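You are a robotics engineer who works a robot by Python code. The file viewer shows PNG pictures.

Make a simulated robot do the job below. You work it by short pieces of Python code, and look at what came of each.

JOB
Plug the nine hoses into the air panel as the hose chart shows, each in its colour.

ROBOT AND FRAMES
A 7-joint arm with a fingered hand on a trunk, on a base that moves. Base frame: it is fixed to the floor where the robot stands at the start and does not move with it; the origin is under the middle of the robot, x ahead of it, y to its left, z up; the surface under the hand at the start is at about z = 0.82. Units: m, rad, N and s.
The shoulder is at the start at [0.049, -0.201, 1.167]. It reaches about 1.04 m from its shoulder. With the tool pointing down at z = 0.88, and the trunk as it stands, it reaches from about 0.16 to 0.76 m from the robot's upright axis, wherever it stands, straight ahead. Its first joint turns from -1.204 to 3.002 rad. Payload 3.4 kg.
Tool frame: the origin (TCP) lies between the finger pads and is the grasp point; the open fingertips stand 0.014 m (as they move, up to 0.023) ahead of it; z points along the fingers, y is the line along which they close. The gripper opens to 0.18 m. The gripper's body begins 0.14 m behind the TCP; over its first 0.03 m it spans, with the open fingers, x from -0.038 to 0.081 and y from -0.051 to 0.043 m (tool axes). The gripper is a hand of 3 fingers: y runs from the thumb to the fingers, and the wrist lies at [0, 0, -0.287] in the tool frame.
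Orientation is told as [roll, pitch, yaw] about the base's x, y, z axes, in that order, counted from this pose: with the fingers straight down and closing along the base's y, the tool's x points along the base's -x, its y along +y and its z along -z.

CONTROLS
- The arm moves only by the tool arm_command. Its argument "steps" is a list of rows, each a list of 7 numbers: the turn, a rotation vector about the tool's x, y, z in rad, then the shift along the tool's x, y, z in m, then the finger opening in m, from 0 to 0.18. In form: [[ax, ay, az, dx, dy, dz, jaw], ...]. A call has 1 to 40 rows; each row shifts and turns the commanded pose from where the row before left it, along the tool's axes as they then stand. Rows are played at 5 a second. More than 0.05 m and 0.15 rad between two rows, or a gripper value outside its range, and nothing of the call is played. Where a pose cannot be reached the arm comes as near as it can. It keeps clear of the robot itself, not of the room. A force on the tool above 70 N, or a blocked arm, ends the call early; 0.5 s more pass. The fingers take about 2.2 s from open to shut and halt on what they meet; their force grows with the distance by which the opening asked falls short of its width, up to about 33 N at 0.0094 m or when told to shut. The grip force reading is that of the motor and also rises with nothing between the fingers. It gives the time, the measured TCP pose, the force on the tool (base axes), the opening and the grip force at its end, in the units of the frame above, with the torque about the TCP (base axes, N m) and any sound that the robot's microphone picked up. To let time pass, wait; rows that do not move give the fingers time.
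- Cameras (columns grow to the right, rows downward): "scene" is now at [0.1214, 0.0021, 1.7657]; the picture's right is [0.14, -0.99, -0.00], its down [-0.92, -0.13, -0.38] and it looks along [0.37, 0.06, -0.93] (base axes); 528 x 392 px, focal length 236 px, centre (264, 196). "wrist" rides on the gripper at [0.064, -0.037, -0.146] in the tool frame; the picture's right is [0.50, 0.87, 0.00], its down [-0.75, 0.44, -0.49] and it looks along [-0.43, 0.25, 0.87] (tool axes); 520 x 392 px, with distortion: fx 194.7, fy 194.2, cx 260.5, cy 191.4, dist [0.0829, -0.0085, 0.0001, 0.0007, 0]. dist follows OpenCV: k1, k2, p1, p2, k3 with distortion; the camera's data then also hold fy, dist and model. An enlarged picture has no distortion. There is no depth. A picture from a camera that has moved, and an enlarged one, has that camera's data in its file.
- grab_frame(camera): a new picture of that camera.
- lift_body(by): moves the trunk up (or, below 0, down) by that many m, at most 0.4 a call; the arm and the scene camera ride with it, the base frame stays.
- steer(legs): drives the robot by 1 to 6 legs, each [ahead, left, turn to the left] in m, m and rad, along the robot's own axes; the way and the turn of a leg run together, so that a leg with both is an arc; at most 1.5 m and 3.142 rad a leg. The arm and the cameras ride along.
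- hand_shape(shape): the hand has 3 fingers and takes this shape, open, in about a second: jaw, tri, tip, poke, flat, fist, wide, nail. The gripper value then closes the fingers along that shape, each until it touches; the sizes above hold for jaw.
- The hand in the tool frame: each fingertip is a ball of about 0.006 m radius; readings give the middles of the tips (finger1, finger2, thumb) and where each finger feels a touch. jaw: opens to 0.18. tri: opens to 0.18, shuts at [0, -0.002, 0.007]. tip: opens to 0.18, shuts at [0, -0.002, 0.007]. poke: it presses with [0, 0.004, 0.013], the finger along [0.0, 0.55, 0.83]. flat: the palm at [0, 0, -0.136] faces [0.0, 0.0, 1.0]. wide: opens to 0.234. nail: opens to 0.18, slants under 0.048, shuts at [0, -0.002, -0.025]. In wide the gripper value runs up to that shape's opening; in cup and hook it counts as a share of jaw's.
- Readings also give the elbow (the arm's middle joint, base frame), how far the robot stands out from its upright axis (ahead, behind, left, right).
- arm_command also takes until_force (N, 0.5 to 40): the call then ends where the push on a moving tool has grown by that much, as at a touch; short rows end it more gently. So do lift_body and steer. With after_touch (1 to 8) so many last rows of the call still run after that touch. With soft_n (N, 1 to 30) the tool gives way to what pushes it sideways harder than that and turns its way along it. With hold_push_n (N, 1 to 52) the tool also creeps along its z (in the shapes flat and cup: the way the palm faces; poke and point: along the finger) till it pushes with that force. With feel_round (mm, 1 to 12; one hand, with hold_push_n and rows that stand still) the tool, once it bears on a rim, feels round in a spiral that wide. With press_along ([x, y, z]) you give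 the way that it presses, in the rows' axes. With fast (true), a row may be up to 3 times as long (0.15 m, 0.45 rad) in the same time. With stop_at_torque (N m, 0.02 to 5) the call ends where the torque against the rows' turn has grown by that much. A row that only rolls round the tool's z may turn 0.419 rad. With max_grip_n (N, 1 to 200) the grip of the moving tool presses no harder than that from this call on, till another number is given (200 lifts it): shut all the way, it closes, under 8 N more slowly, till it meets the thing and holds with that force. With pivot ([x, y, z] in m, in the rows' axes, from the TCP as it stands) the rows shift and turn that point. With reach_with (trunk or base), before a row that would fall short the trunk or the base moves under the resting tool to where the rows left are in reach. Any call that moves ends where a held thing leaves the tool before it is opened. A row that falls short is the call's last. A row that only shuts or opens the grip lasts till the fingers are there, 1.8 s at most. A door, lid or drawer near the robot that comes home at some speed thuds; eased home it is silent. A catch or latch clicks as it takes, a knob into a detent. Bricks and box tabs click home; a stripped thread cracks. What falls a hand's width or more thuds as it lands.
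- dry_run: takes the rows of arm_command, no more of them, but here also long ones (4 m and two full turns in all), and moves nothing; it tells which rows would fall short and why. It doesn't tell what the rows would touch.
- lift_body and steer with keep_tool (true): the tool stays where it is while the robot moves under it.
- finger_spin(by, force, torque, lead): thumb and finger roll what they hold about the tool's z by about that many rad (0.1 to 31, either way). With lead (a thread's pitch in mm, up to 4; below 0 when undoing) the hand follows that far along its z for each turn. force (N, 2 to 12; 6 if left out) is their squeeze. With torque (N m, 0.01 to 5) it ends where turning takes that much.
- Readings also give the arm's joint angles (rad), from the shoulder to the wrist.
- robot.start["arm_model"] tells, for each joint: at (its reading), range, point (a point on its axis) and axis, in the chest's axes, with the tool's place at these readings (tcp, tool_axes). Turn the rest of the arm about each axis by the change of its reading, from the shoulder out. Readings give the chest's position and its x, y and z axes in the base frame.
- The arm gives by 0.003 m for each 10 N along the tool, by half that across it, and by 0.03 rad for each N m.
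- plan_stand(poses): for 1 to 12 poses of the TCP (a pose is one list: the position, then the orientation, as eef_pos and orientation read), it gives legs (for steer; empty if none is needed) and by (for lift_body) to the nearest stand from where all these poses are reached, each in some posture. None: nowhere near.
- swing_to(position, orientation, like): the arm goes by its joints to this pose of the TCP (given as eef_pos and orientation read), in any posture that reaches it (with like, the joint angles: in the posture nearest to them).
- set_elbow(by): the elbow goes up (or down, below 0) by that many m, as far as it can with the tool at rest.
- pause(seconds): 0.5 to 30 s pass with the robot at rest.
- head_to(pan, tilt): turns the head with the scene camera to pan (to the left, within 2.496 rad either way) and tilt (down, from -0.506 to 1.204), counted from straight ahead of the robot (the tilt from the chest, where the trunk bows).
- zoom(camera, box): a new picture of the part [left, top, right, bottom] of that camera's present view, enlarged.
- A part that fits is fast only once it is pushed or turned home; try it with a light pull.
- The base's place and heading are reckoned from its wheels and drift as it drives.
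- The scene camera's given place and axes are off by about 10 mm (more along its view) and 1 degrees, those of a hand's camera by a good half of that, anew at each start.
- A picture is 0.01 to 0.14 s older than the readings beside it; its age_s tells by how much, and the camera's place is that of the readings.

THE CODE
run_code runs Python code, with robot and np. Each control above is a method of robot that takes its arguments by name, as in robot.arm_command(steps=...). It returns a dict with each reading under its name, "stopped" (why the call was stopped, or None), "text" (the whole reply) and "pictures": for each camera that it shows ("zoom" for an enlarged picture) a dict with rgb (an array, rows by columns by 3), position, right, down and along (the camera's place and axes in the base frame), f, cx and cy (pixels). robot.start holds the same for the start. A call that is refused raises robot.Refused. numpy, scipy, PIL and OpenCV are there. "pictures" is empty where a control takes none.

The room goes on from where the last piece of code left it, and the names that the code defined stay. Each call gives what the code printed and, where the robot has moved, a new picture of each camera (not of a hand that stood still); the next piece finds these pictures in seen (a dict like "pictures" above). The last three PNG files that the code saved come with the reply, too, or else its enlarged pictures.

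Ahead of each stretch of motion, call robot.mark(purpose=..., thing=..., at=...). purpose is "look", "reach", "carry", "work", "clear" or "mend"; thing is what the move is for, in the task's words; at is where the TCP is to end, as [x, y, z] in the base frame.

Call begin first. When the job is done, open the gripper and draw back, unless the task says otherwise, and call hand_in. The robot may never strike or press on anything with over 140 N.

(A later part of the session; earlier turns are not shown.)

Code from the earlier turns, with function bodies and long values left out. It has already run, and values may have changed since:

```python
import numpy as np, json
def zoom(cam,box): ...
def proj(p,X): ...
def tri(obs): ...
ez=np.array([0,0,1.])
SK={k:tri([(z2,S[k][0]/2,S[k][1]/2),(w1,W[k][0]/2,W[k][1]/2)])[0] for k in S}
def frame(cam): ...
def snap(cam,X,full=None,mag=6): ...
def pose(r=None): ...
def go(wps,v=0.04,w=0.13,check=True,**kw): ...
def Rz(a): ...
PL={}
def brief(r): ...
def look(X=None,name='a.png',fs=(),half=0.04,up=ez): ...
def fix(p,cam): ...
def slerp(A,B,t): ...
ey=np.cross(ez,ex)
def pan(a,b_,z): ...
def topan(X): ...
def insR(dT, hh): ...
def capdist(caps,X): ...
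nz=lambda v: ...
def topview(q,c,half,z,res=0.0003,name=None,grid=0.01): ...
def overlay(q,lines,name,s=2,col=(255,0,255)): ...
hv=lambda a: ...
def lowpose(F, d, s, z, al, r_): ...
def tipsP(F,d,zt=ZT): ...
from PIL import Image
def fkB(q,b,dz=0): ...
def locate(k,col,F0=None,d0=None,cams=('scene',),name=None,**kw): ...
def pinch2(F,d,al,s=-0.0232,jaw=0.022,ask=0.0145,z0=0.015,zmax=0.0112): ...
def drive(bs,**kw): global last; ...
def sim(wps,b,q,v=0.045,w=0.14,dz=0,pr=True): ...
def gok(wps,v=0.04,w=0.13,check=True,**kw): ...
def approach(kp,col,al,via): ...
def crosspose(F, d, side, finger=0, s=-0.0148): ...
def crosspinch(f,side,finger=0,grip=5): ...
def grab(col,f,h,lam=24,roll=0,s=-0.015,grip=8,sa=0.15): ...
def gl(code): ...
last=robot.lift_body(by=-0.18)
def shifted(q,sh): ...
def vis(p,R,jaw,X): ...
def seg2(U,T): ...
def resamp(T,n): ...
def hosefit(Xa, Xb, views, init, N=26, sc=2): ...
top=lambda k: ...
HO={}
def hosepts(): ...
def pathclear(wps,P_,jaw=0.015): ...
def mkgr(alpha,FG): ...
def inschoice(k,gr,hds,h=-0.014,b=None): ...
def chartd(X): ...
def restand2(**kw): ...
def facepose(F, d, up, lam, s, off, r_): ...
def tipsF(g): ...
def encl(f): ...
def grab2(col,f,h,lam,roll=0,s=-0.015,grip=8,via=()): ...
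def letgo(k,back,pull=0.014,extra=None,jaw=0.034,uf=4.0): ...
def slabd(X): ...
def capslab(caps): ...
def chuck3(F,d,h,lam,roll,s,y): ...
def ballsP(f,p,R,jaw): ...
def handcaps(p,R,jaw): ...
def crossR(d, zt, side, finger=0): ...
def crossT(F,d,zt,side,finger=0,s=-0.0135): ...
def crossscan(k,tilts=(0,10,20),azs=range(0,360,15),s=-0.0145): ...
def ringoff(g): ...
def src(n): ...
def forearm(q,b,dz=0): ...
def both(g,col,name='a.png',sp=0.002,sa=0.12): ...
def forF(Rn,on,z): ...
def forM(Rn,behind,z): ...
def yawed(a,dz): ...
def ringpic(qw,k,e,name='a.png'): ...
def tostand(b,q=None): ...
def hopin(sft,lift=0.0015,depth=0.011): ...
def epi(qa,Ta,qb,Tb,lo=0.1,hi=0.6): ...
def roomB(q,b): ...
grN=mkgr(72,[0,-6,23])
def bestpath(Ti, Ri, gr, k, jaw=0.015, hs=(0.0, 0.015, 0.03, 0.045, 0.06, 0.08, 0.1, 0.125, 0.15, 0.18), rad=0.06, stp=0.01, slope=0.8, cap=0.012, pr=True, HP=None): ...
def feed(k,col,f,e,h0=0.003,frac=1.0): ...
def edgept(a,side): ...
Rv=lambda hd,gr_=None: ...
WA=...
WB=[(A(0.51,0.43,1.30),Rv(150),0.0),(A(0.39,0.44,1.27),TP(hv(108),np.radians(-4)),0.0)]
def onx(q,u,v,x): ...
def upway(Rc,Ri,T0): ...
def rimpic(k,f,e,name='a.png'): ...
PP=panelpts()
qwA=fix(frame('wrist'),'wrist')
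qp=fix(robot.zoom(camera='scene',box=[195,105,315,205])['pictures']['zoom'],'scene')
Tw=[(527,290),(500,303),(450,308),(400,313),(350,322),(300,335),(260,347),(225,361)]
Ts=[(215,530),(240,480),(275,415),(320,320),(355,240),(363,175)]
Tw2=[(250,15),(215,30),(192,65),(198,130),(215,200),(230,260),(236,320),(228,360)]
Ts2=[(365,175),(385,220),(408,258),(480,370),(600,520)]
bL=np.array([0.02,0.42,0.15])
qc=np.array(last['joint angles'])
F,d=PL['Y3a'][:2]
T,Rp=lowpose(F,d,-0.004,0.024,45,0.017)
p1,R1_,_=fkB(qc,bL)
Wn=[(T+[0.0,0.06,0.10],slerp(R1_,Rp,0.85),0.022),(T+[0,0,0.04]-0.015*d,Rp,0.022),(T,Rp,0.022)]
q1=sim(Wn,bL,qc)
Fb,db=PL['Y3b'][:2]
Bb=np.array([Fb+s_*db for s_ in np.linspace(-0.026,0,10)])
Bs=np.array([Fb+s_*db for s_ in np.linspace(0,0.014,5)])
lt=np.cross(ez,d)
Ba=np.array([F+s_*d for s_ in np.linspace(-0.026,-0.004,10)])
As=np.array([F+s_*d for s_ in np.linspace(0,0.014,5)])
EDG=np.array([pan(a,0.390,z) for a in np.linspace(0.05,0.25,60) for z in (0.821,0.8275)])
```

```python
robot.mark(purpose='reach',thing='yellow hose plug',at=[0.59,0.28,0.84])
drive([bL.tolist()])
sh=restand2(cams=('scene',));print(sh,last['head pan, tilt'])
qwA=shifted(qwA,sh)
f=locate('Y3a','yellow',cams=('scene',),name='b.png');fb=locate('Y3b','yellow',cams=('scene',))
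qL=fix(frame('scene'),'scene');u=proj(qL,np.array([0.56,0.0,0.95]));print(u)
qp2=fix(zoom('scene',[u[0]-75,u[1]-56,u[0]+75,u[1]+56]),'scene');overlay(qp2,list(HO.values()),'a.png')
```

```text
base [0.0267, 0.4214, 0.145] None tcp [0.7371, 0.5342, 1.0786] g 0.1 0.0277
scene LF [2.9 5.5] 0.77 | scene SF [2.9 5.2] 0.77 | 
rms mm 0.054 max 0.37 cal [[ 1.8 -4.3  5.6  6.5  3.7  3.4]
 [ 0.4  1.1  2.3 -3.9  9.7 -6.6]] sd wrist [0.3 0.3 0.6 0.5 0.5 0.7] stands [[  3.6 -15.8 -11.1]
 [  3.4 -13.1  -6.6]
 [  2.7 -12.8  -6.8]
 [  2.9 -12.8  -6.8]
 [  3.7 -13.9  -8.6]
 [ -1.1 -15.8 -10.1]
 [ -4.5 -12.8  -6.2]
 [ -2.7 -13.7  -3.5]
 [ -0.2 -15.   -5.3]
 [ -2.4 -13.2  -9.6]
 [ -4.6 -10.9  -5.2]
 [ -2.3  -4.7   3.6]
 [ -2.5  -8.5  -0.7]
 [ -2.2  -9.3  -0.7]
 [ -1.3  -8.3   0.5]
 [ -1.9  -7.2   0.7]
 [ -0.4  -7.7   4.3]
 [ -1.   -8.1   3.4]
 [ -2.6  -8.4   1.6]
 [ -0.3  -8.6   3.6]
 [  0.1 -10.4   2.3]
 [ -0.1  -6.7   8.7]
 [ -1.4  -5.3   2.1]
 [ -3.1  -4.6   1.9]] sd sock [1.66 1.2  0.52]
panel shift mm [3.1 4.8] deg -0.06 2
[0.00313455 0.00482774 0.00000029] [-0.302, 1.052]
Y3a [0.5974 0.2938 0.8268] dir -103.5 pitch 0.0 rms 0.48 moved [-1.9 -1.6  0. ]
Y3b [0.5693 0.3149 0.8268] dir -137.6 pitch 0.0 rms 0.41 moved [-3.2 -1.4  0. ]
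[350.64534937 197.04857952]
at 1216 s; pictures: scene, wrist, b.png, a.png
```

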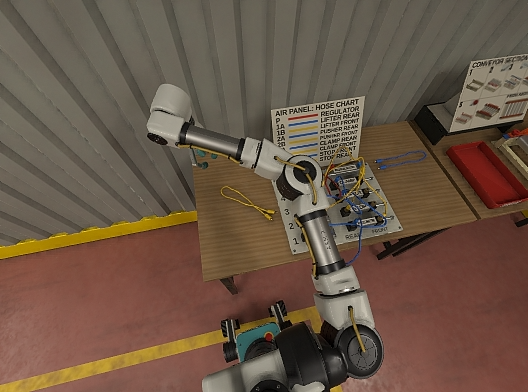

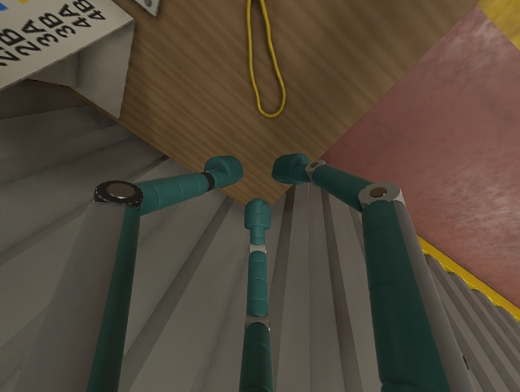

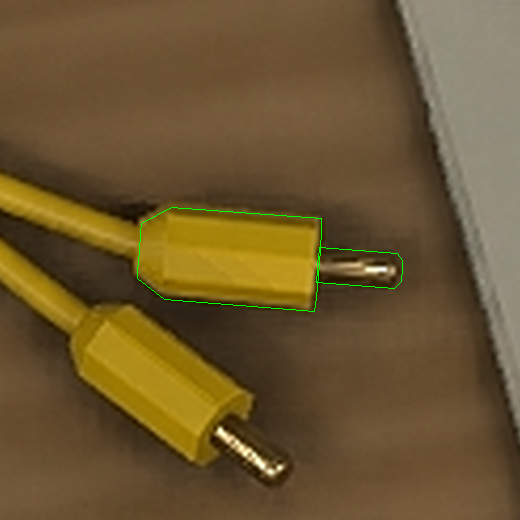

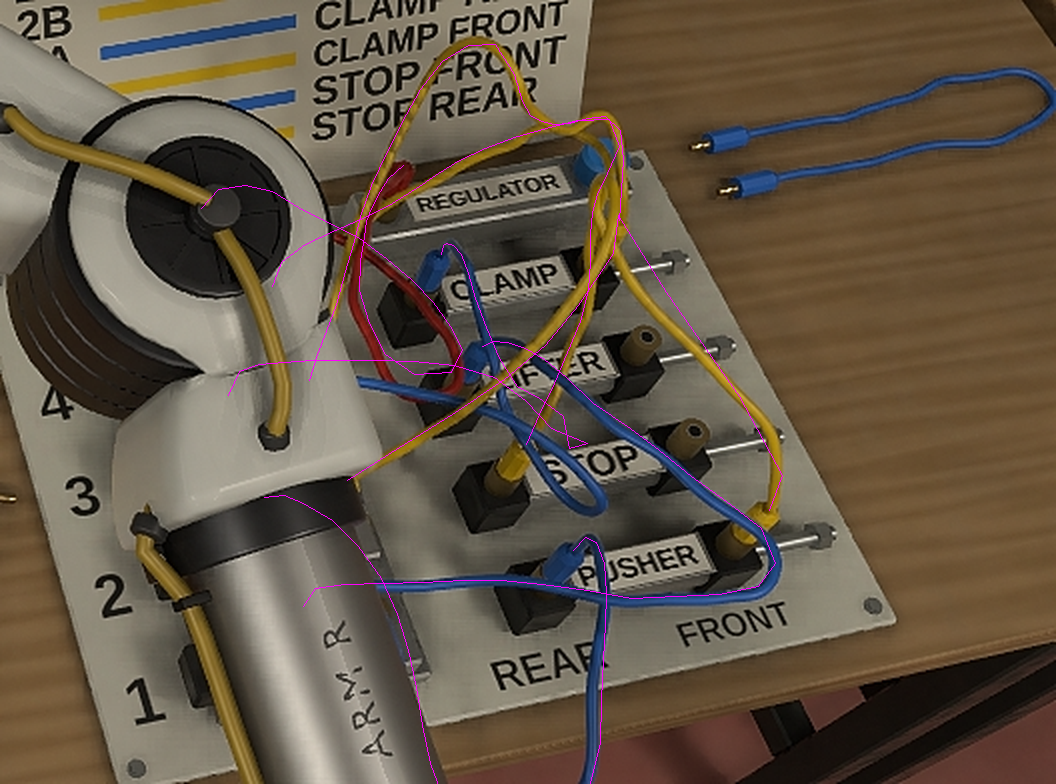

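```python
Ts2=[(770,505),(778,460),(765,420),(720,370),(670,320),(625,275),(600,230),(597,195),(612,175)]
E2=epi(qwA,Tw2,qp2,Ts2,0.05,0.5);print(E2)
Ts1=[(612,175),(618,210),(605,255),(560,315),(500,380),(440,425),(360,480),(300,520)]
print(epi(qwA,Tw,qp2,Ts1,0.05,0.5))
Tw3=[(385,295),(388,240),(386,180),(393,148),(405,165),(404,220),(412,270),(432,302)]
Ts3=[(445,245),(465,258),(485,330),(510,420),(550,480),(590,510),(603,495),(570,455),(510,418),(440,395),(360,382)]
print(epi(qwA,Tw3,qp2,Ts3,0.05,0.5));print(HO['3A'].round(3)[::2])
```

```text
[[], [[0.463, -0.077, 1.011]], [[0.478, -0.078, 1.021]], [[0.505, -0.078, 1.018], [0.507, -0.08, 1.016]], [[0.53, -0.059, 1.027]], [[0.549, -0.04, 1.038], [0.552, -0.043, 1.035]], [[0.558, -0.013, 1.065], [0.561, -0.016, 1.062]], [[0.549, 0.008, 1.095], [0.552, 0.006, 1.092], [0.555, 0.004, 1.09], [0.559, 0.002, 1.087], [0.657, -0.059, 1.009]]]
[[[0.544, 0.101, 0.87], [0.547, 0.101, 0.863], [0.55, 0.101, 0.857], [0.552, 0.101, 0.851], [0.555, 0.101, 0.844]], [[0.529, 0.088, 0.954], [0.531, 0.088, 0.949], [0.534, 0.088, 0.943]], [[0.532, 0.064, 0.992], [0.535, 0.063, 0.987]], [[0.54, 0.043, 1.013]], [[0.551, 0.024, 1.03]], [[0.562, 0.008, 1.047]], [[0.57, -0.002, 1.061], [0.574, -0.005, 1.058]], [[0.584, -0.014, 1.068], [0.589, -0.017, 1.065], [0.593, -0.02, 1.061], [0.597, -0.023, 1.058], [0.603, -0.026, 1.054], [0.607, -0.029, 1.05], [0.654, -0.058, 1.013], [0.66, -0.061, 1.009]]]
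[[[0.586, 0.005, 0.934], [0.592, 0.002, 0.926]], [[0.539, -0.003, 0.943], [0.549, -0.011, 0.924], [0.559, -0.018, 0.904], [0.569, -0.026, 0.883], [0.58, -0.034, 0.861], [0.592, -0.043, 0.837], [0.603, -0.051, 0.815], [0.61, -0.057, 0.801]], [[0.485, 0.004, 0.992], [0.56, -0.085, 0.783]], [], [[0.455, 0.033, 1.048], [0.483, -0.002, 0.958]], [[0.476, 0.039, 1.046], [0.48, 0.035, 1.035], [0.534, -0.009, 0.909]], [[0.502, 0.045, 1.03], [0.508, 0.042, 1.02], [0.514, 0.039, 1.009], [0.52, 0.036, 0.997], [0.526, 0.033, 0.987], [0.529, 0.031, 0.981], [0.539, 0.026, 0.963]], [[0.492, 0.067, 1.064], [0.497, 0.066, 1.056], [0.501, 0.064, 1.049], [0.504, 0.063, 1.045], [0.506, 0.063, 1.042], [0.51, 0.061, 1.034], [0.515, 0.059, 1.026], [0.52, 0.058, 1.018], [0.525, 0.056, 1.01], [0.53, 0.054, 1.0], [0.535, 0.053, 0.992], [0.54, 0.051, 0.983], [0.546, 0.049, 0.973], [0.552, 0.047, 0.964], [0.558, 0.045, 0.954], [0.564, 0.043, 0.944], [0.57, 0.041, 0.933], [0.576, 0.039, 0.922], [0.583, 0.036, 0.912], [0.589, 0.034, 0.901], [0.596, 0.032, 0.89], [0.603, 0.03, 0.877], [0.61, 0.027, 0.866], [0.617, 0.025, 0.853], [0.625, 0.022, 0.841], [0.633, 0.019, 0.827], [0.641, 0.017, 0.814], [0.649, 0.014, 0.799], [0.658, 0.011, 0.785]]]
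[[0.603 0.157 0.911]
 [0.601 0.146 0.949]
 [0.582 0.127 0.98 ]
 [0.562 0.103 1.009]
 [0.543 0.073 1.028]
 [0.521 0.04  1.022]
 [0.492 0.017 1.022]
 [0.51  0.022 1.019]
 [0.543 0.028 0.995]
 [0.583 0.031 0.991]
 [0.622 0.026 0.985]
 [0.655 0.018 0.963]
 [0.676 0.007 0.93 ]]
at 1216 s; pictures: none, as the robot has not moved
```

```python
HO['2B']=np.array([SK['2B']+[0,0,0.03],[0.535,0.088,0.945],[0.535,0.063,0.987],[0.54,0.043,1.013],[0.551,0.024,1.03],[0.562,0.008,1.047],[0.574,-0.005,1.06],[0.59,-0.018,1.07],[0.575,-0.015,1.075],[0.555,-0.035,1.045],[0.53,-0.059,1.027],[0.505,-0.078,1.018],[0.478,-0.08,1.018],[0.468,-0.09,1.0],[0.475,-0.115,0.955],SK['PF']+[0,0,0.03]])
w3=np.sin(np.linspace(0,np.pi,26))[:,None]**1.3;HO['3A']=HO['3A']+w3*np.array([-0.022,0.0,-0.014])
overlay(qp2,list(HO.values()),'a.png');overlay(qwA,list(HO.values()),'b.png')
def hclear(k,gr,hds,h=-0.014):
    HP_=hosepts();P_=PP[np.linalg.norm((PP-SK[k])[:,:2],axis=1)>0.0095]
    for hd in hds:
        Ri=insR(gr[1],hv(hd+180));Ti=SK[k]+[0,0,h]-Ri@(gr[0]+0.0145*gr[1])
        way=[Ti,Ti+[0,0,0.02]]+[Ti+[0,0,0.02+s_] for s_ in (0.02,0.05,0.08,0.12)];caps=handcaps(Ti,Ri,0.03)
        print(k,hd,'panel',[int(capdist(handcaps(Ti,Ri,j),P_).min()*1000) for j in (0.015,0.03)],'chart',int(1000*min(chartd(X)-r_ for a_,b_,r_ in caps for X in (a_,b_))),'hoses',[int(capdist(handcaps(T_,Ri,0.015),HP_).min()*1000-3) for T_ in way])
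gF=mkgr(74,[0,-9,26])
for kk_ in ('LF','SF'): hclear(kk_,gF,range(30,211,20))
hclear('1B',grN,range(60,301,20));hclear('4A',grN,range(60,301,20))
```

```text
LF 30 panel [22, 19] chart 171 hoses [-4, 6, 16, 33, 48, 70]
LF 50 panel [24, 22] chart 181 hoses [-8, -1, 9, 28, 46, 71]
LF 70 panel [24, 22] chart 187 hoses [-16, -16, -4, 23, 45, 61]
LF 90 panel [24, 22] chart 181 hoses [-14, -1, 9, 28, 31, 44]
LF 110 panel [24, 19] chart 177 hoses [1, 10, 18, 25, 23, 38]
LF 130 panel [24, 18] chart 176 hoses [15, 23, 24, 22, 29, 48]
LF 150 panel [24, 23] chart 178 hoses [13, 19, 26, 26, 39, 61]
LF 170 panel [24, 23] chart 182 hoses [11, 16, 23, 32, 48, 70]
LF 190 panel [24, 23] chart 184 hoses [12, 17, 22, 31, 46, 67]
LF 210 panel [24, 23] chart 179 hoses [19, 22, 26, 31, 47, 62]
SF 30 panel [24, 23] chart 230 hoses [-10, -12, -1, 16, 26, 40]
SF 50 panel [24, 19] chart 242 hoses [-19, -11, 1, 24, 33, 45]
SF 70 panel [24, 18] chart 250 hoses [6, 18, 20, 19, 24, 40]
SF 90 panel [24, 22] chart 244 hoses [2, 1, 0, -1, 14, 37]
SF 110 panel [24, 22] chart 240 hoses [-10, -10, -9, -7, 10, 35]
SF 130 panel [24, 22] chart 238 hoses [-7, -6, -4, -6, 10, 35]
SF 150 panel [24, 23] chart 240 hoses [0, 0, 0, 5, 17, 38]
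SF 170 panel [16, 10] chart 245 hoses [-4, 4, 14, 25, 31, 42]
SF 190 panel [15, 8] chart 248 hoses [12, 16, 15, 24, 34, 46]
SF 210 panel [22, 19] chart 242 hoses [12, 8, 7, 18, 27, 41]
1B 60 panel [12, 9] chart 308 hoses [-10, -4, -6, -12, 10, 34]
1B 80 panel [0, -2] chart 309 hoses [0, 0, -1, -10, 7, 33]
1B 100 panel [-1, -5] chart 304 hoses [-4, -5, -7, -7, 7, 34]
1B 120 panel [8, 5] chart 303 hoses [-4, -8, -7, -7, 10, 37]
1B 140 panel [17, 16] chart 305 hoses [-7, 0, -8, -11, 12, 40]
1B 160 panel [18, 17] chart 309 hoses [-7, -9, -9, -14, 8, 37]
1B 180 panel [12, 8] chart 316 hoses [-4, -4, -8, -12, 4, 33]
1B 200 panel [8, 1] chart 311 hoses [-9, -3, -11, -9, 2, 30]
1B 220 panel [9, 2] chart 306 hoses [-2, -6, -11, -8, 2, 29]
1B 240 panel [14, 9] chart 304 hoses [1, -2, -12, -2, 6, 31]
1B 260 panel [19, 17] chart 304 hoses [-7, -9, -12, -5, 12, 34]
1B 280 panel [20, 18] chart 307 hoses [-13, -10, -11, -9, 14, 33]
1B 300 panel [15, 11] chart 290 hoses [-10, -7, -5, -12, 5, 29]
4A 60 panel [14, 9] chart 121 hoses [18, 19, 24, 35, 52, 76]
4A 80 panel [20, 17] chart 122 hoses [20, 24, 28, 37, 52, 74]
4A 100 panel [20, 18] chart 118 hoses [22, 27, 33, 41, 48, 70]
4A 120 panel [16, 11] chart 116 hoses [20, 21, 27, 40, 46, 69]
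4A 140 panel [10, 4] chart 117 hoses [14, 17, 23, 38, 47, 70]
4A 160 panel [8, 1] chart 121 hoses [11, 15, 22, 36, 50, 72]
4A 180 panel [8, 2] chart 126 hoses [0, 9, 21, 35, 52, 72]
4A 200 panel [13, 8] chart 122 hoses [-1, 8, 20, 37, 48, 68]
4A 220 panel [20, 15] chart 118 hoses [0, 4, 12, 25, 41, 65]
4A 240 panel [12, 9] chart 116 hoses [-10, -9, 0, 17, 37, 64]
4A 260 panel [0, -2] chart 117 hoses [-9, -10, 2, 20, 39, 64]
4A 280 panel [-1, -5] chart 120 hoses [-9, -3, 8, 27, 44, 67]
4A 300 panel [8, 5] chart 113 hoses [-4, -5, 7, 27, 46, 71]
at 1216 s; pictures: a.png, b.png
```

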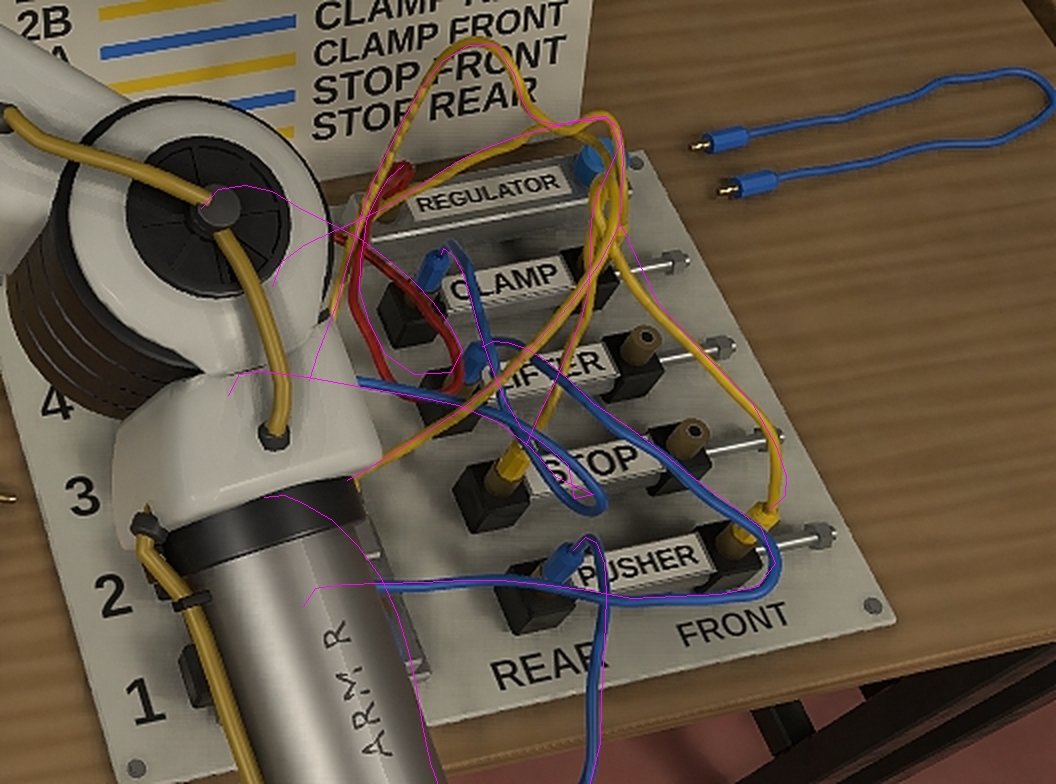

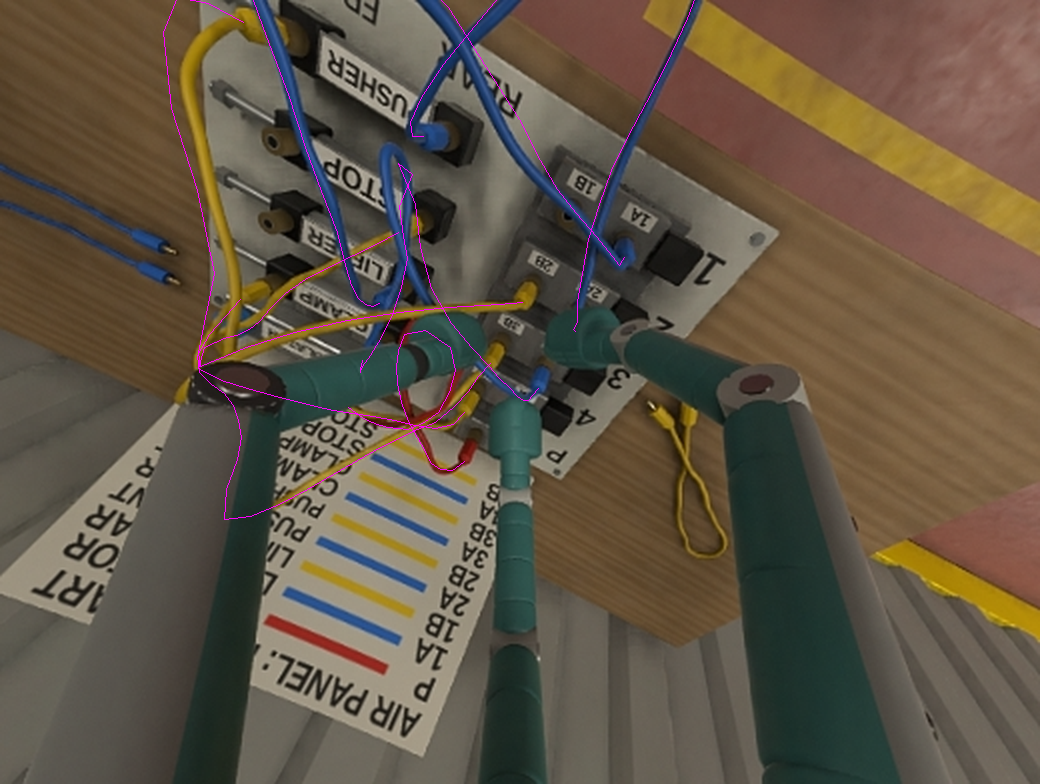

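```python
F,d=PL['Y3a'][:2];lt=np.cross(ez,d);d2=Rz(np.radians(10))@d
T,Rp=lowpose(F+0.011*d+0.002*lt,d2,0,0.034,45,0.017);p,R=pose()
W=[(T+[0.03,0.09,0.11],slerp(R,Rp,0.8),0.022),(T+[0,0,0.035]-0.015*d,Rp,0.022),(T,Rp,0.022,0.015)]
print(min(pathclear(W,hosepts(),0.022)),min(pathclear(W,PP,0.022)))
robot.mark(purpose='reach',thing='yellow hose plug',at=lowpose(F,d,-0.0238,0.009,45,0.017)[0].tolist())
r=gok(W,0.04,0.14);print(r['elbow'])
f=locate('Y3a','yellow',cams=('wrist',),name='b.png');fb=locate('Y3b','yellow',cams=('wrist',));print(tipsP(f[0],f[1]))
qe_=fix(snap('wrist',f[0],mag=3),'wrist');overlay(qe_,[[pan(a,0.390,0.8275) for a in (0.08,0.12,0.16,0.2)],[pan(a,0.390,0.819) for a in (0.08,0.12,0.16,0.2)]],'a.png')
```

```text
96 32
went 18 rows; err mm [-2.   0.5  0. ] deg [ 0.1 -0.1  0.2] F [0.5, -0.6, -0.4] stop None q [1.909, 0.274, -2.243, 1.737, 1.728, -1.742, -2.135]
[0.4747, 0.2044, 1.2687]
Y3a [0.5986 0.2962 0.8268] dir -104.5 pitch 0.0 rms 0.12 moved [1.1 2.4 0. ]
Y3b [0.567  0.3174 0.8268] dir -142.8 pitch 0.0 rms 0.23 moved [-2.3  2.6  0. ]
[[ 31.5   3.1  52.4]
 [ 16.7 -15.   34.6]
 [ 10.5  14.6  33.2]]
at 1220 s; pictures: scene, wrist, b.png, a.png
```

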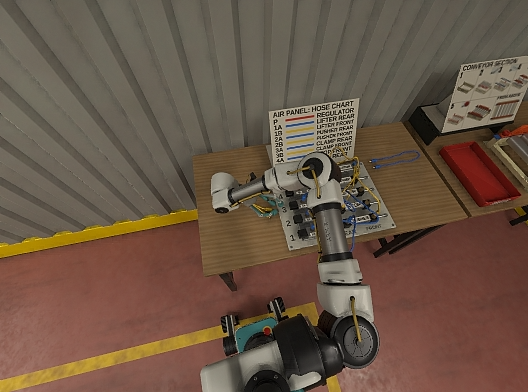

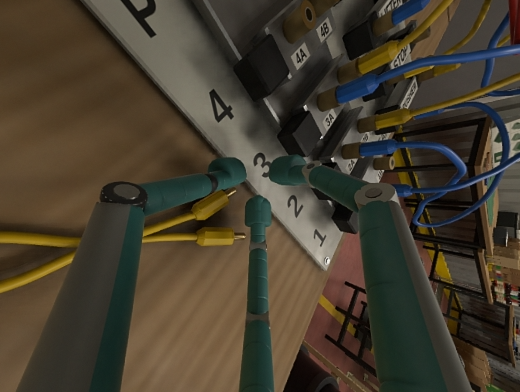

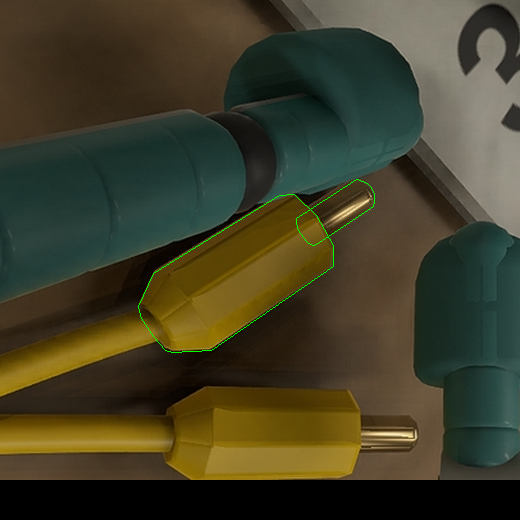

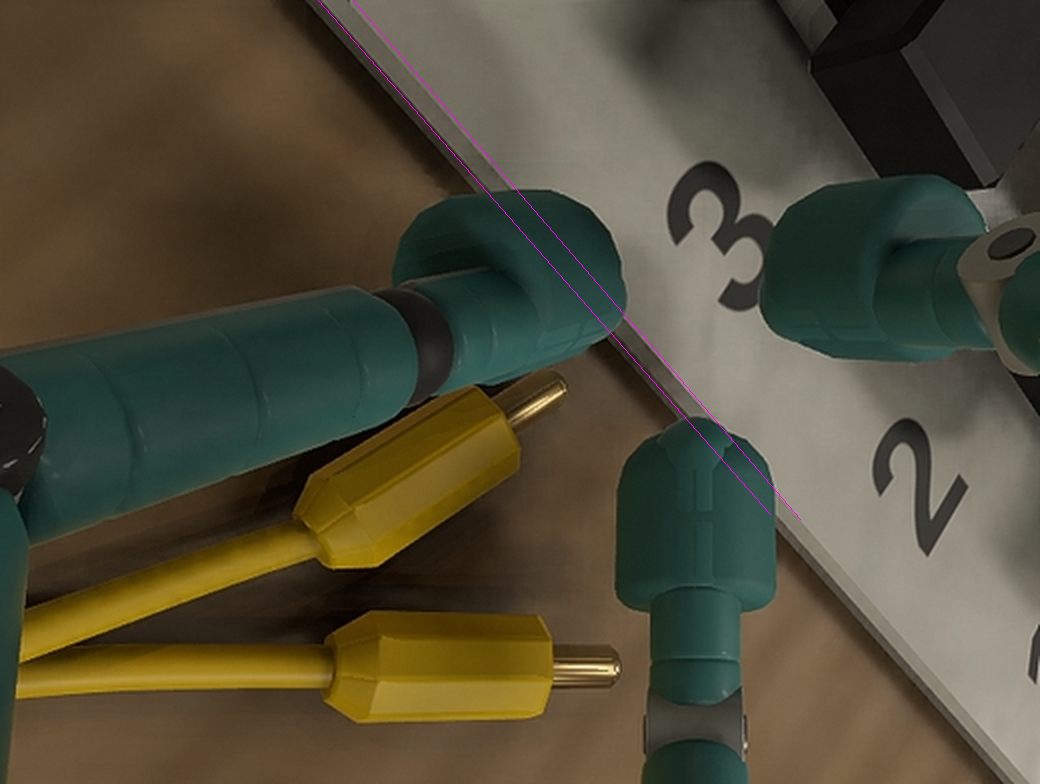

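```python
F,d=PL['Y3a'][:2];lt=np.cross(ez,d);d2=Rz(np.radians(10))@d
T1,R1_=lowpose(F+0.010*d+0.002*lt,d2,0,0.0135,45,0.017)
T2,R2_=lowpose(F-0.005*d-0.0005*lt,Rz(np.radians(3))@d,0,0.0135,45,0.017)
T3,R3_=lowpose(F-0.001*lt,d,-0.0225,0.0135,45,0.017)
r=go([(T1+[0,0,0.006],R1_,None),(T1,R1_,None),(T2,R2_,None),(T3,R3_,None)],v=0.005,w=0.05,until_force=5,check=False);brief(r)
f=locate('Y3a','yellow',cams=('wrist',),name='b.png');print(tipsP(f[0],f[1]))
look(f[0]-0.015*f[1],fs=[f],half=0.045)
```

```text
went 11 rows; err mm [ 0.5 -0.9 -0.8] deg [-0.  -0.1 -0.1] F [-0.2, -0.9, 0.1] stop None q [1.805, 0.178, -2.19, 1.477, 1.817, -1.794, -2.091]
  p [0.6035, 0.3163, 0.8427] F [-0.2, -0.9, 0.1] T [-0.02, -0.01, 0.04] w 0.0217 g 0.1
  tipsG [[0.0, -17.3, 6.9], [15.0, 7.8, 7.6], [-15.2, 9.2, 7.4]]
  touchG [None, [27.9, 22.3, -11.7], None]
Y3a [0.6025 0.358  0.8268] dir -55.0 pitch 0.0 rms inf moved [ 3.9 61.7  0. ]
  fit failed
[[ -3.5  -0.3  31.1]
 [-20.8 -15.3  12.8]
 [-22.   14.9  11.9]]
at 1223 s; pictures: scene, wrist, a.png
```

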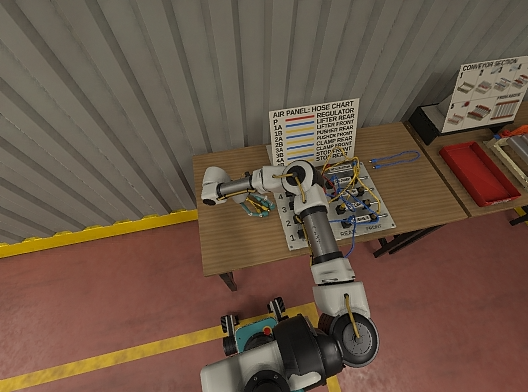

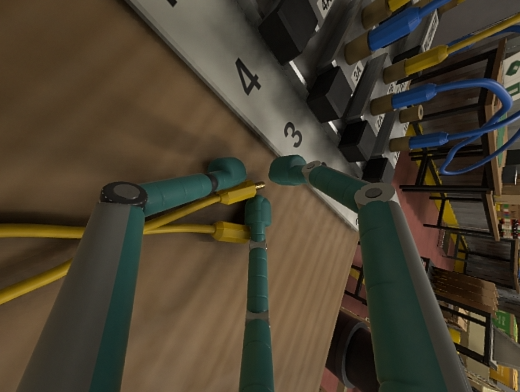

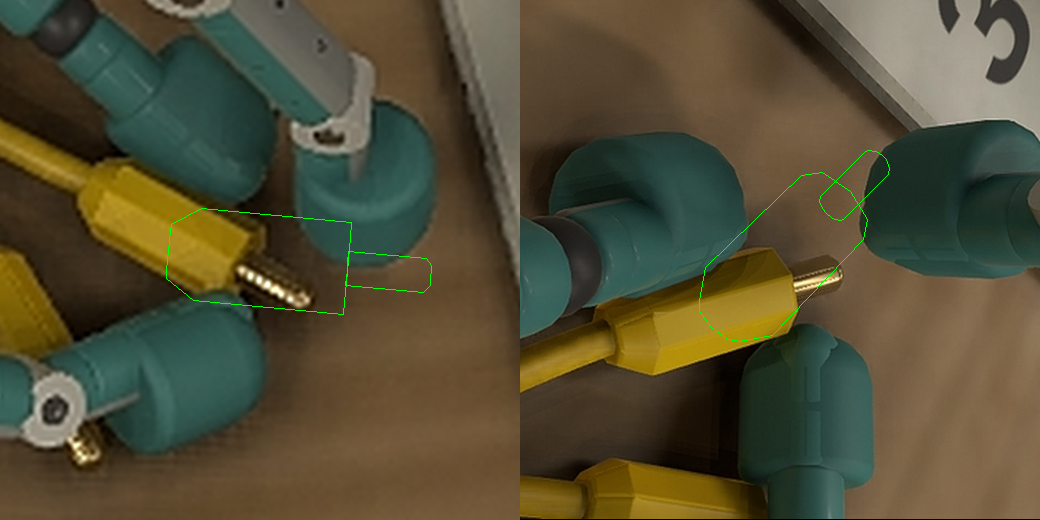

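```python
F0=F-0.015*d-0.004*lt;d0=Rz(np.radians(-24))@d
ga=both((F0,d0),'yellow',name='a.png',sp=0.003,sa=0.12)
qv=fix(snap('scene',np.array([0.65,0.38,0.82]),mag=4.5),'scene');topview(qv,[0.65,0.38],0.15,0.824,res=0.0004,name='b.png')
```

```text
scores [np.float64(41.1), np.float64(40.9), np.float64(40.9), np.float64(40.9), np.float64(40.0)] tip spread mm [0.  0.1 0.  0.1 0.2] ang [0.  0.1 0.  0.  0.4]
heading 228.2 pitch 1.0 F [0.6006 0.3162 0.8267] balls [[13.3, 9.9, 31.1], [4.8, -11.4, 12.8], [-10.1, 15.0, 11.9]]
at 1223 s; pictures: a.png, b.png
```

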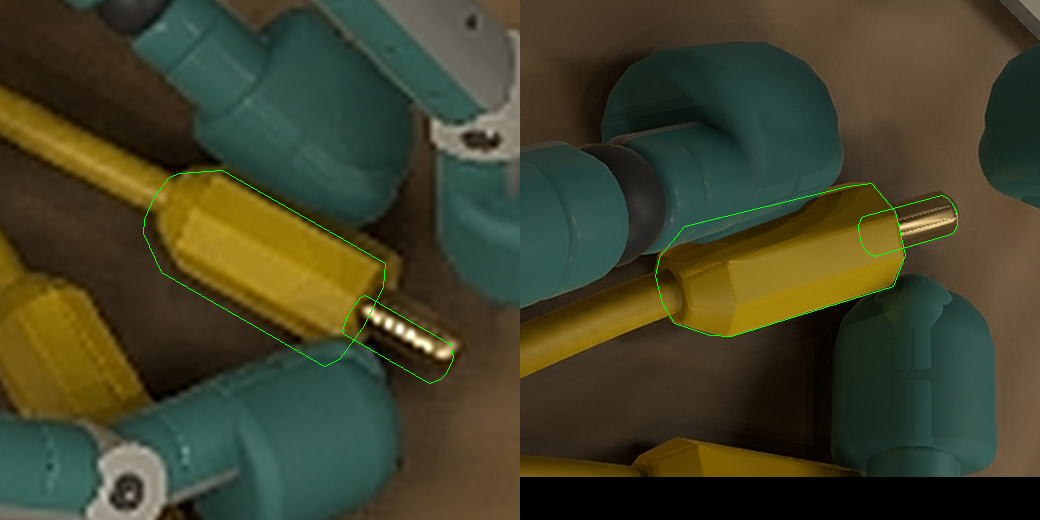

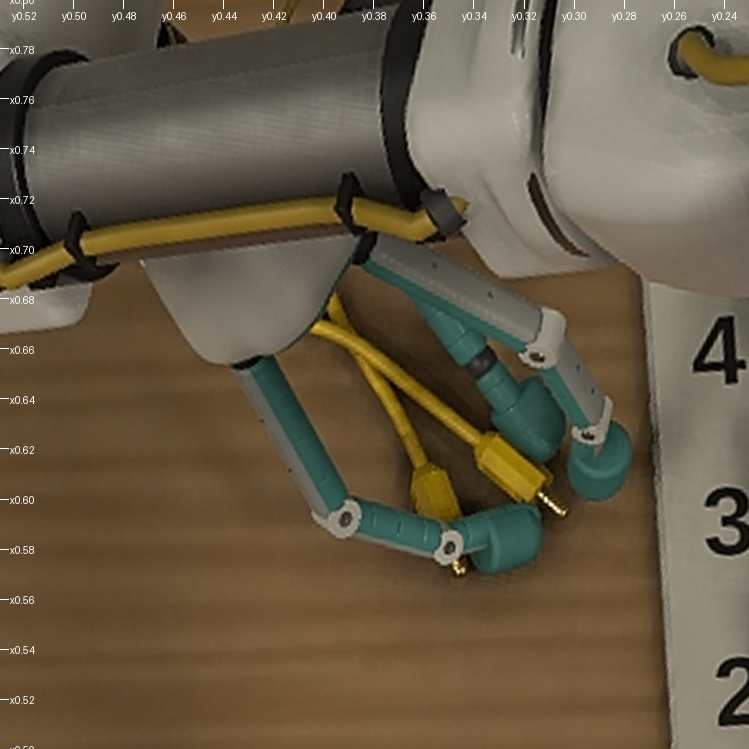

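```python
p,R=pose();robot.mark(purpose='mend',thing='yellow hose plug, away from its neighbour',at=(p+[0.05,-0.006,0.001]).tolist())
r=go([(p+[0.012,0.001,0.001],R,None),(p+[0.05,-0.006,0.001],Rz(np.radians(3))@R,None)],v=0.005,until_force=5,check=False);brief(r)
qv=fix(snap('scene',np.array([0.66,0.36,0.82]),mag=5),'scene');im1=topview(qv,[0.66,0.35],0.10,0.826,res=0.0004)
im2=topview(fix(frame('wrist'),'wrist'),[0.66,0.35],0.10,0.826,res=0.0004)
im=Image.new('RGB',(1000,500));im.paste(im1,(0,0));im.paste(im2,(500,0));im.save('b.png')
```

```text
went 11 rows; err mm [-0.7  2.6  0.5] deg [-0.3  0.1 -0. ] F [0.0, -0.1, 0.5] stop None q [1.77, 0.14, -2.204, 1.304, 1.752, -1.792, -2.26]
  p [0.6528, 0.3129, 0.8442] F [0.0, -0.1, 0.5] T [-0.02, 0.01, -0.01] w 0.0228 g 0.1
  tipsG [[0.0, -17.3, 6.9], [15.5, 8.2, 7.0], [-15.2, 9.2, 7.4]]
at 1226 s; pictures: scene, wrist, b.png
```

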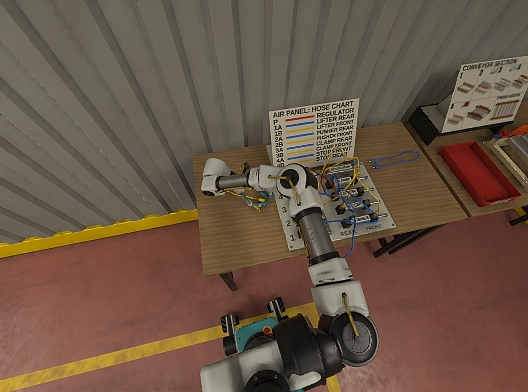

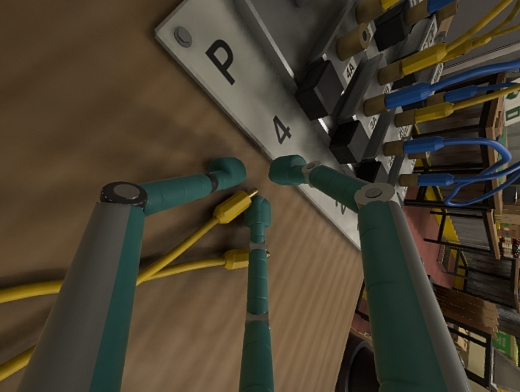

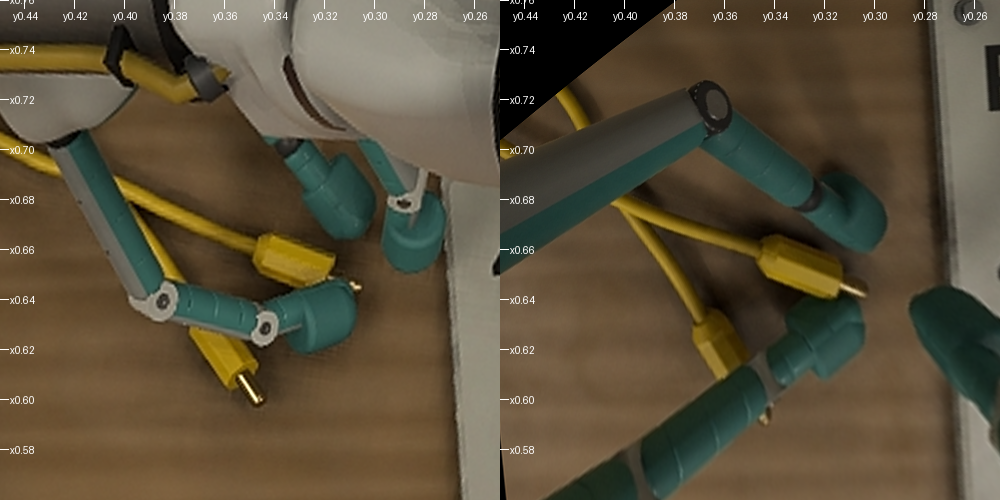

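```python
p,R=pose();R2=Rz(np.radians(5))@R
r=go([(p+[0.034,0.001,0],R2,None),(p+[0.031,0.002,0],R2,None)],v=0.006,until_force=5,check=False);brief(r)
PL['Y3a']=(np.array([0.682,0.316,0.8268]),hv(260),0.)
ga=both(PL['Y3a'],'yellow',name='a.png',sp=0.004,sa=0.15)
def tops(c,half=0.10,name='b.png',z=0.826):
    qv=fix(snap('scene',np.array([*c,0.82]),mag=5),'scene');im1=topview(qv,c,half,z,res=half/250);im2=topview(fix(frame('wrist'),'wrist'),c,half,z,res=half/250)
    im=Image.new('RGB',(1000,500));im.paste(im1,(0,0));im.paste(im2,(500,0));im.save(name)
tops([0.68,0.35])
```

```text
went 7 rows; err mm [ 0.7 -1.3  0.3] deg [ 0.2  0.1 -0. ] F [0.7, -0.7, -0.4] stop None q [1.772, 0.105, -2.234, 1.232, 1.703, -1.765, -2.382]
  p [0.6845, 0.3136, 0.8445] F [0.7, -0.7, -0.4] T [-0.01, 0.0, 0.02] w 0.0228 g 0.1
  tipsG [[0.0, -17.3, 6.9], [15.5, 8.2, 7.0], [-15.2, 9.2, 7.4]]
scores [np.float64(56.3), np.float64(56.2), np.float64(56.1), np.float64(56.0), np.float64(55.6)] tip spread mm [0.  0.  0.1 0.  0.1] ang [0.  0.1 0.2 0.1 0.1]
heading 259.0 pitch -2.2 F [0.6792 0.3208 0.8266] balls [[23.2, 7.9, 32.8], [6.4, -8.9, 14.8], [3.5, 21.6, 13.7]]
at 1228 s; pictures: scene, wrist, a.png, b.png
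```

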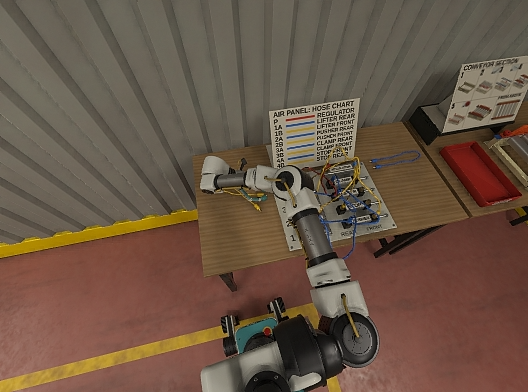

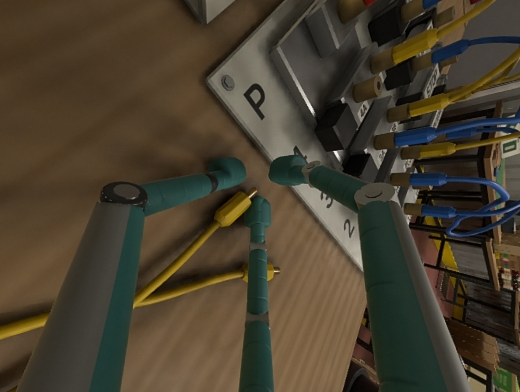

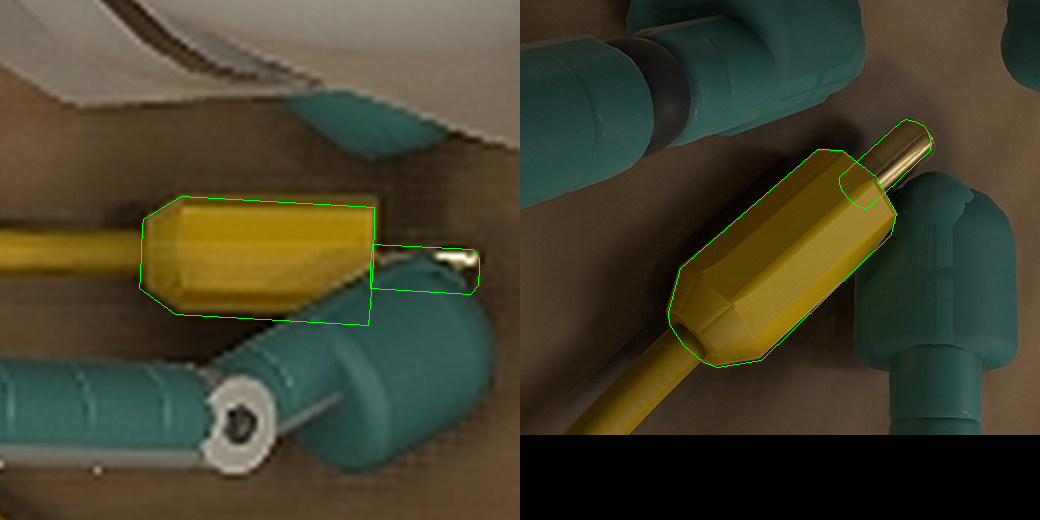

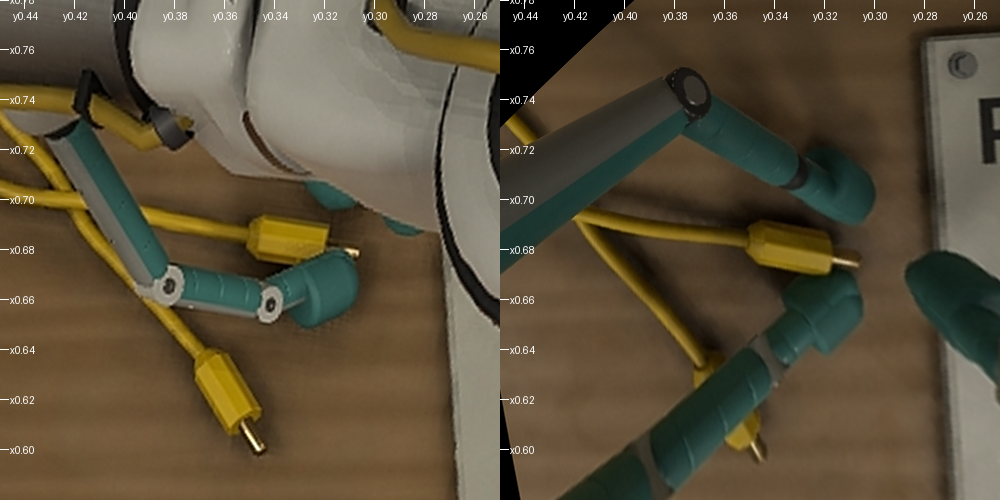

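```python
F,d=ga[0].copy(),nz(ga[1]*[1,1,0]);F[2]=0.8268;PL['Y3a']=(F,d,ga[2]);lt=np.cross(ez,d)
T1,R1_=lowpose(F-0.001*lt,d,0.004,0.022,45,0.017);T2,R2_=lowpose(F-0.001*lt,d,-0.0238,0.024,45,0.017)
robot.mark(purpose='reach',thing='yellow hose plug',at=(T2-[0,0,0.015]).tolist())
r=gok([(T1,R1_,None),(T2,R2_,None)],v=0.012,w=0.08,check=False)
f=locate('Y3a','yellow',cams=('wrist',),name='b.png');print(tipsP(f[0],f[1]))
```

```text
went 4 rows; err mm [-0.4  0.2 -2. ] deg [ 0.2 -0.2  0.1] F [0.7, -0.5, 0.0] stop None q [1.731, 0.019, -2.192, 1.065, 1.747, -1.843, -2.384]
Y3a [0.6703 0.3186 0.8268] dir -110.0 pitch 0.0 rms 0.17 moved [-8.9 -2.2  0. ]
[[-10.5   5.3  40.5]
 [-25.8 -12.8  22.3]
 [-31.   17.4  21.2]]
at 1229 s; pictures: scene, wrist, b.png
```

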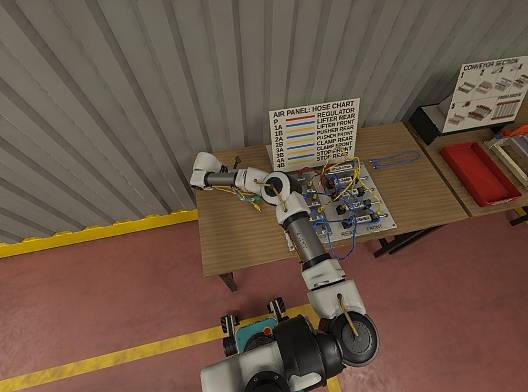

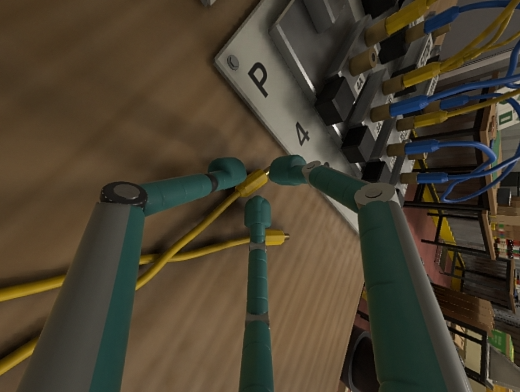

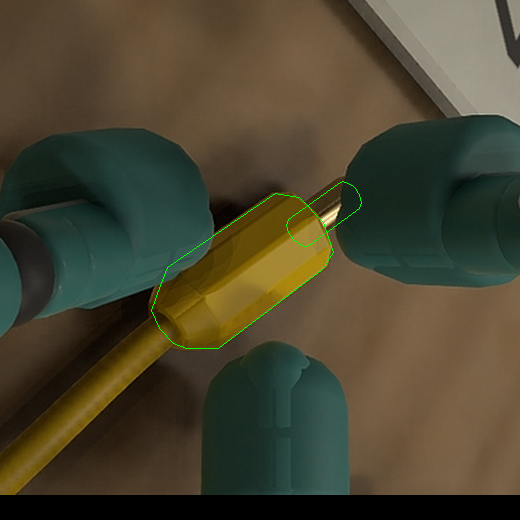

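```python
F,d=f[0],f[1]
ok=pinch2(F,d,45,s=-0.0238);print(ok)
ga=both((F,d),'yellow',name='a.png',sp=0.002,sa=0.1)
print(topan(F),edgept(0.255,1))
```

```text
went 2 rows; err mm [1.5 0.2 1.3] deg [-0.2  0.2 -0.4] F [0.4, -0.4, -0.3] stop None q [1.681, -0.003, -2.168, 0.911, 1.785, -1.888, -2.347]
went 7 rows; err mm [0.4 0.1 4.4] deg [-0.   0.2  0.2] F [-0.1, 0.3, 2.2] stop stopped in row 7: the force on the tool changed by as much as was asked; the commanded pose now lies on the row's line, as far along as the tool got q [1.663, -0.005, -2.162, 0.899, 1.777, -1.887, -2.34]
  p [0.6785, 0.3401, 0.8384] F [-0.1, 0.3, 2.2] T [-0.01, -0.04, -0.01] w 0.0223 g 0.0
  tipsG [[0.0, -17.3, 6.9], [15.5, 8.2, 7.0], [-15.1, 9.1, 7.1]]
  touchG [None, None, [-14.0, 12.4, 14.2]]
  > stopped in row 7: the force on the tool changed by as much as was asked; the commanded pose now lies on the row's line, as far along as the tool got
[[ -5.8   0.2  26.8]
 [-23.9 -15.1   8.6]
 [-24.3  15.4   8. ]]
  p [0.6777, 0.3403, 0.8369] F [-0.1, 0.5, 0.3] T [-0.01, 0.02, -0.03] w 0.0186 g 3.1
  tipsG [[-0.4, -11.3, 6.1], [13.3, 6.0, 6.1], [-11.2, 7.2, 5.8]]
  > mean force: [-0.18, -0.07, 0.3]
  touchG [[-1.0, -6.7, 10.6], [8.8, 6.4, 5.6], [-7.8, 6.9, 6.7]]
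[[-10.6  -0.2  21.6]
 [-22.9 -13.8   9.3]
 [-23.8  10.7   8.8]]
True
scores [np.float64(-37.2), np.float64(-37.2), np.float64(-37.4), np.float64(-37.5), np.float64(-54.8)] tip spread mm [0.  0.1 0.2 0.1 1. ] ang [0.  0.2 0.2 0.1 1. ]
heading 250.4 pitch -4.9 F [0.6706 0.3185 0.8252] balls [[-10.6, -0.4, 21.6], [-23.0, -13.9, 9.3], [-23.8, 10.6, 8.8]]
[0.21254621 0.43753133] [0.71554555 0.27370095 0.8355    ]
at 1233 s; pictures: scene, wrist, a.png
```

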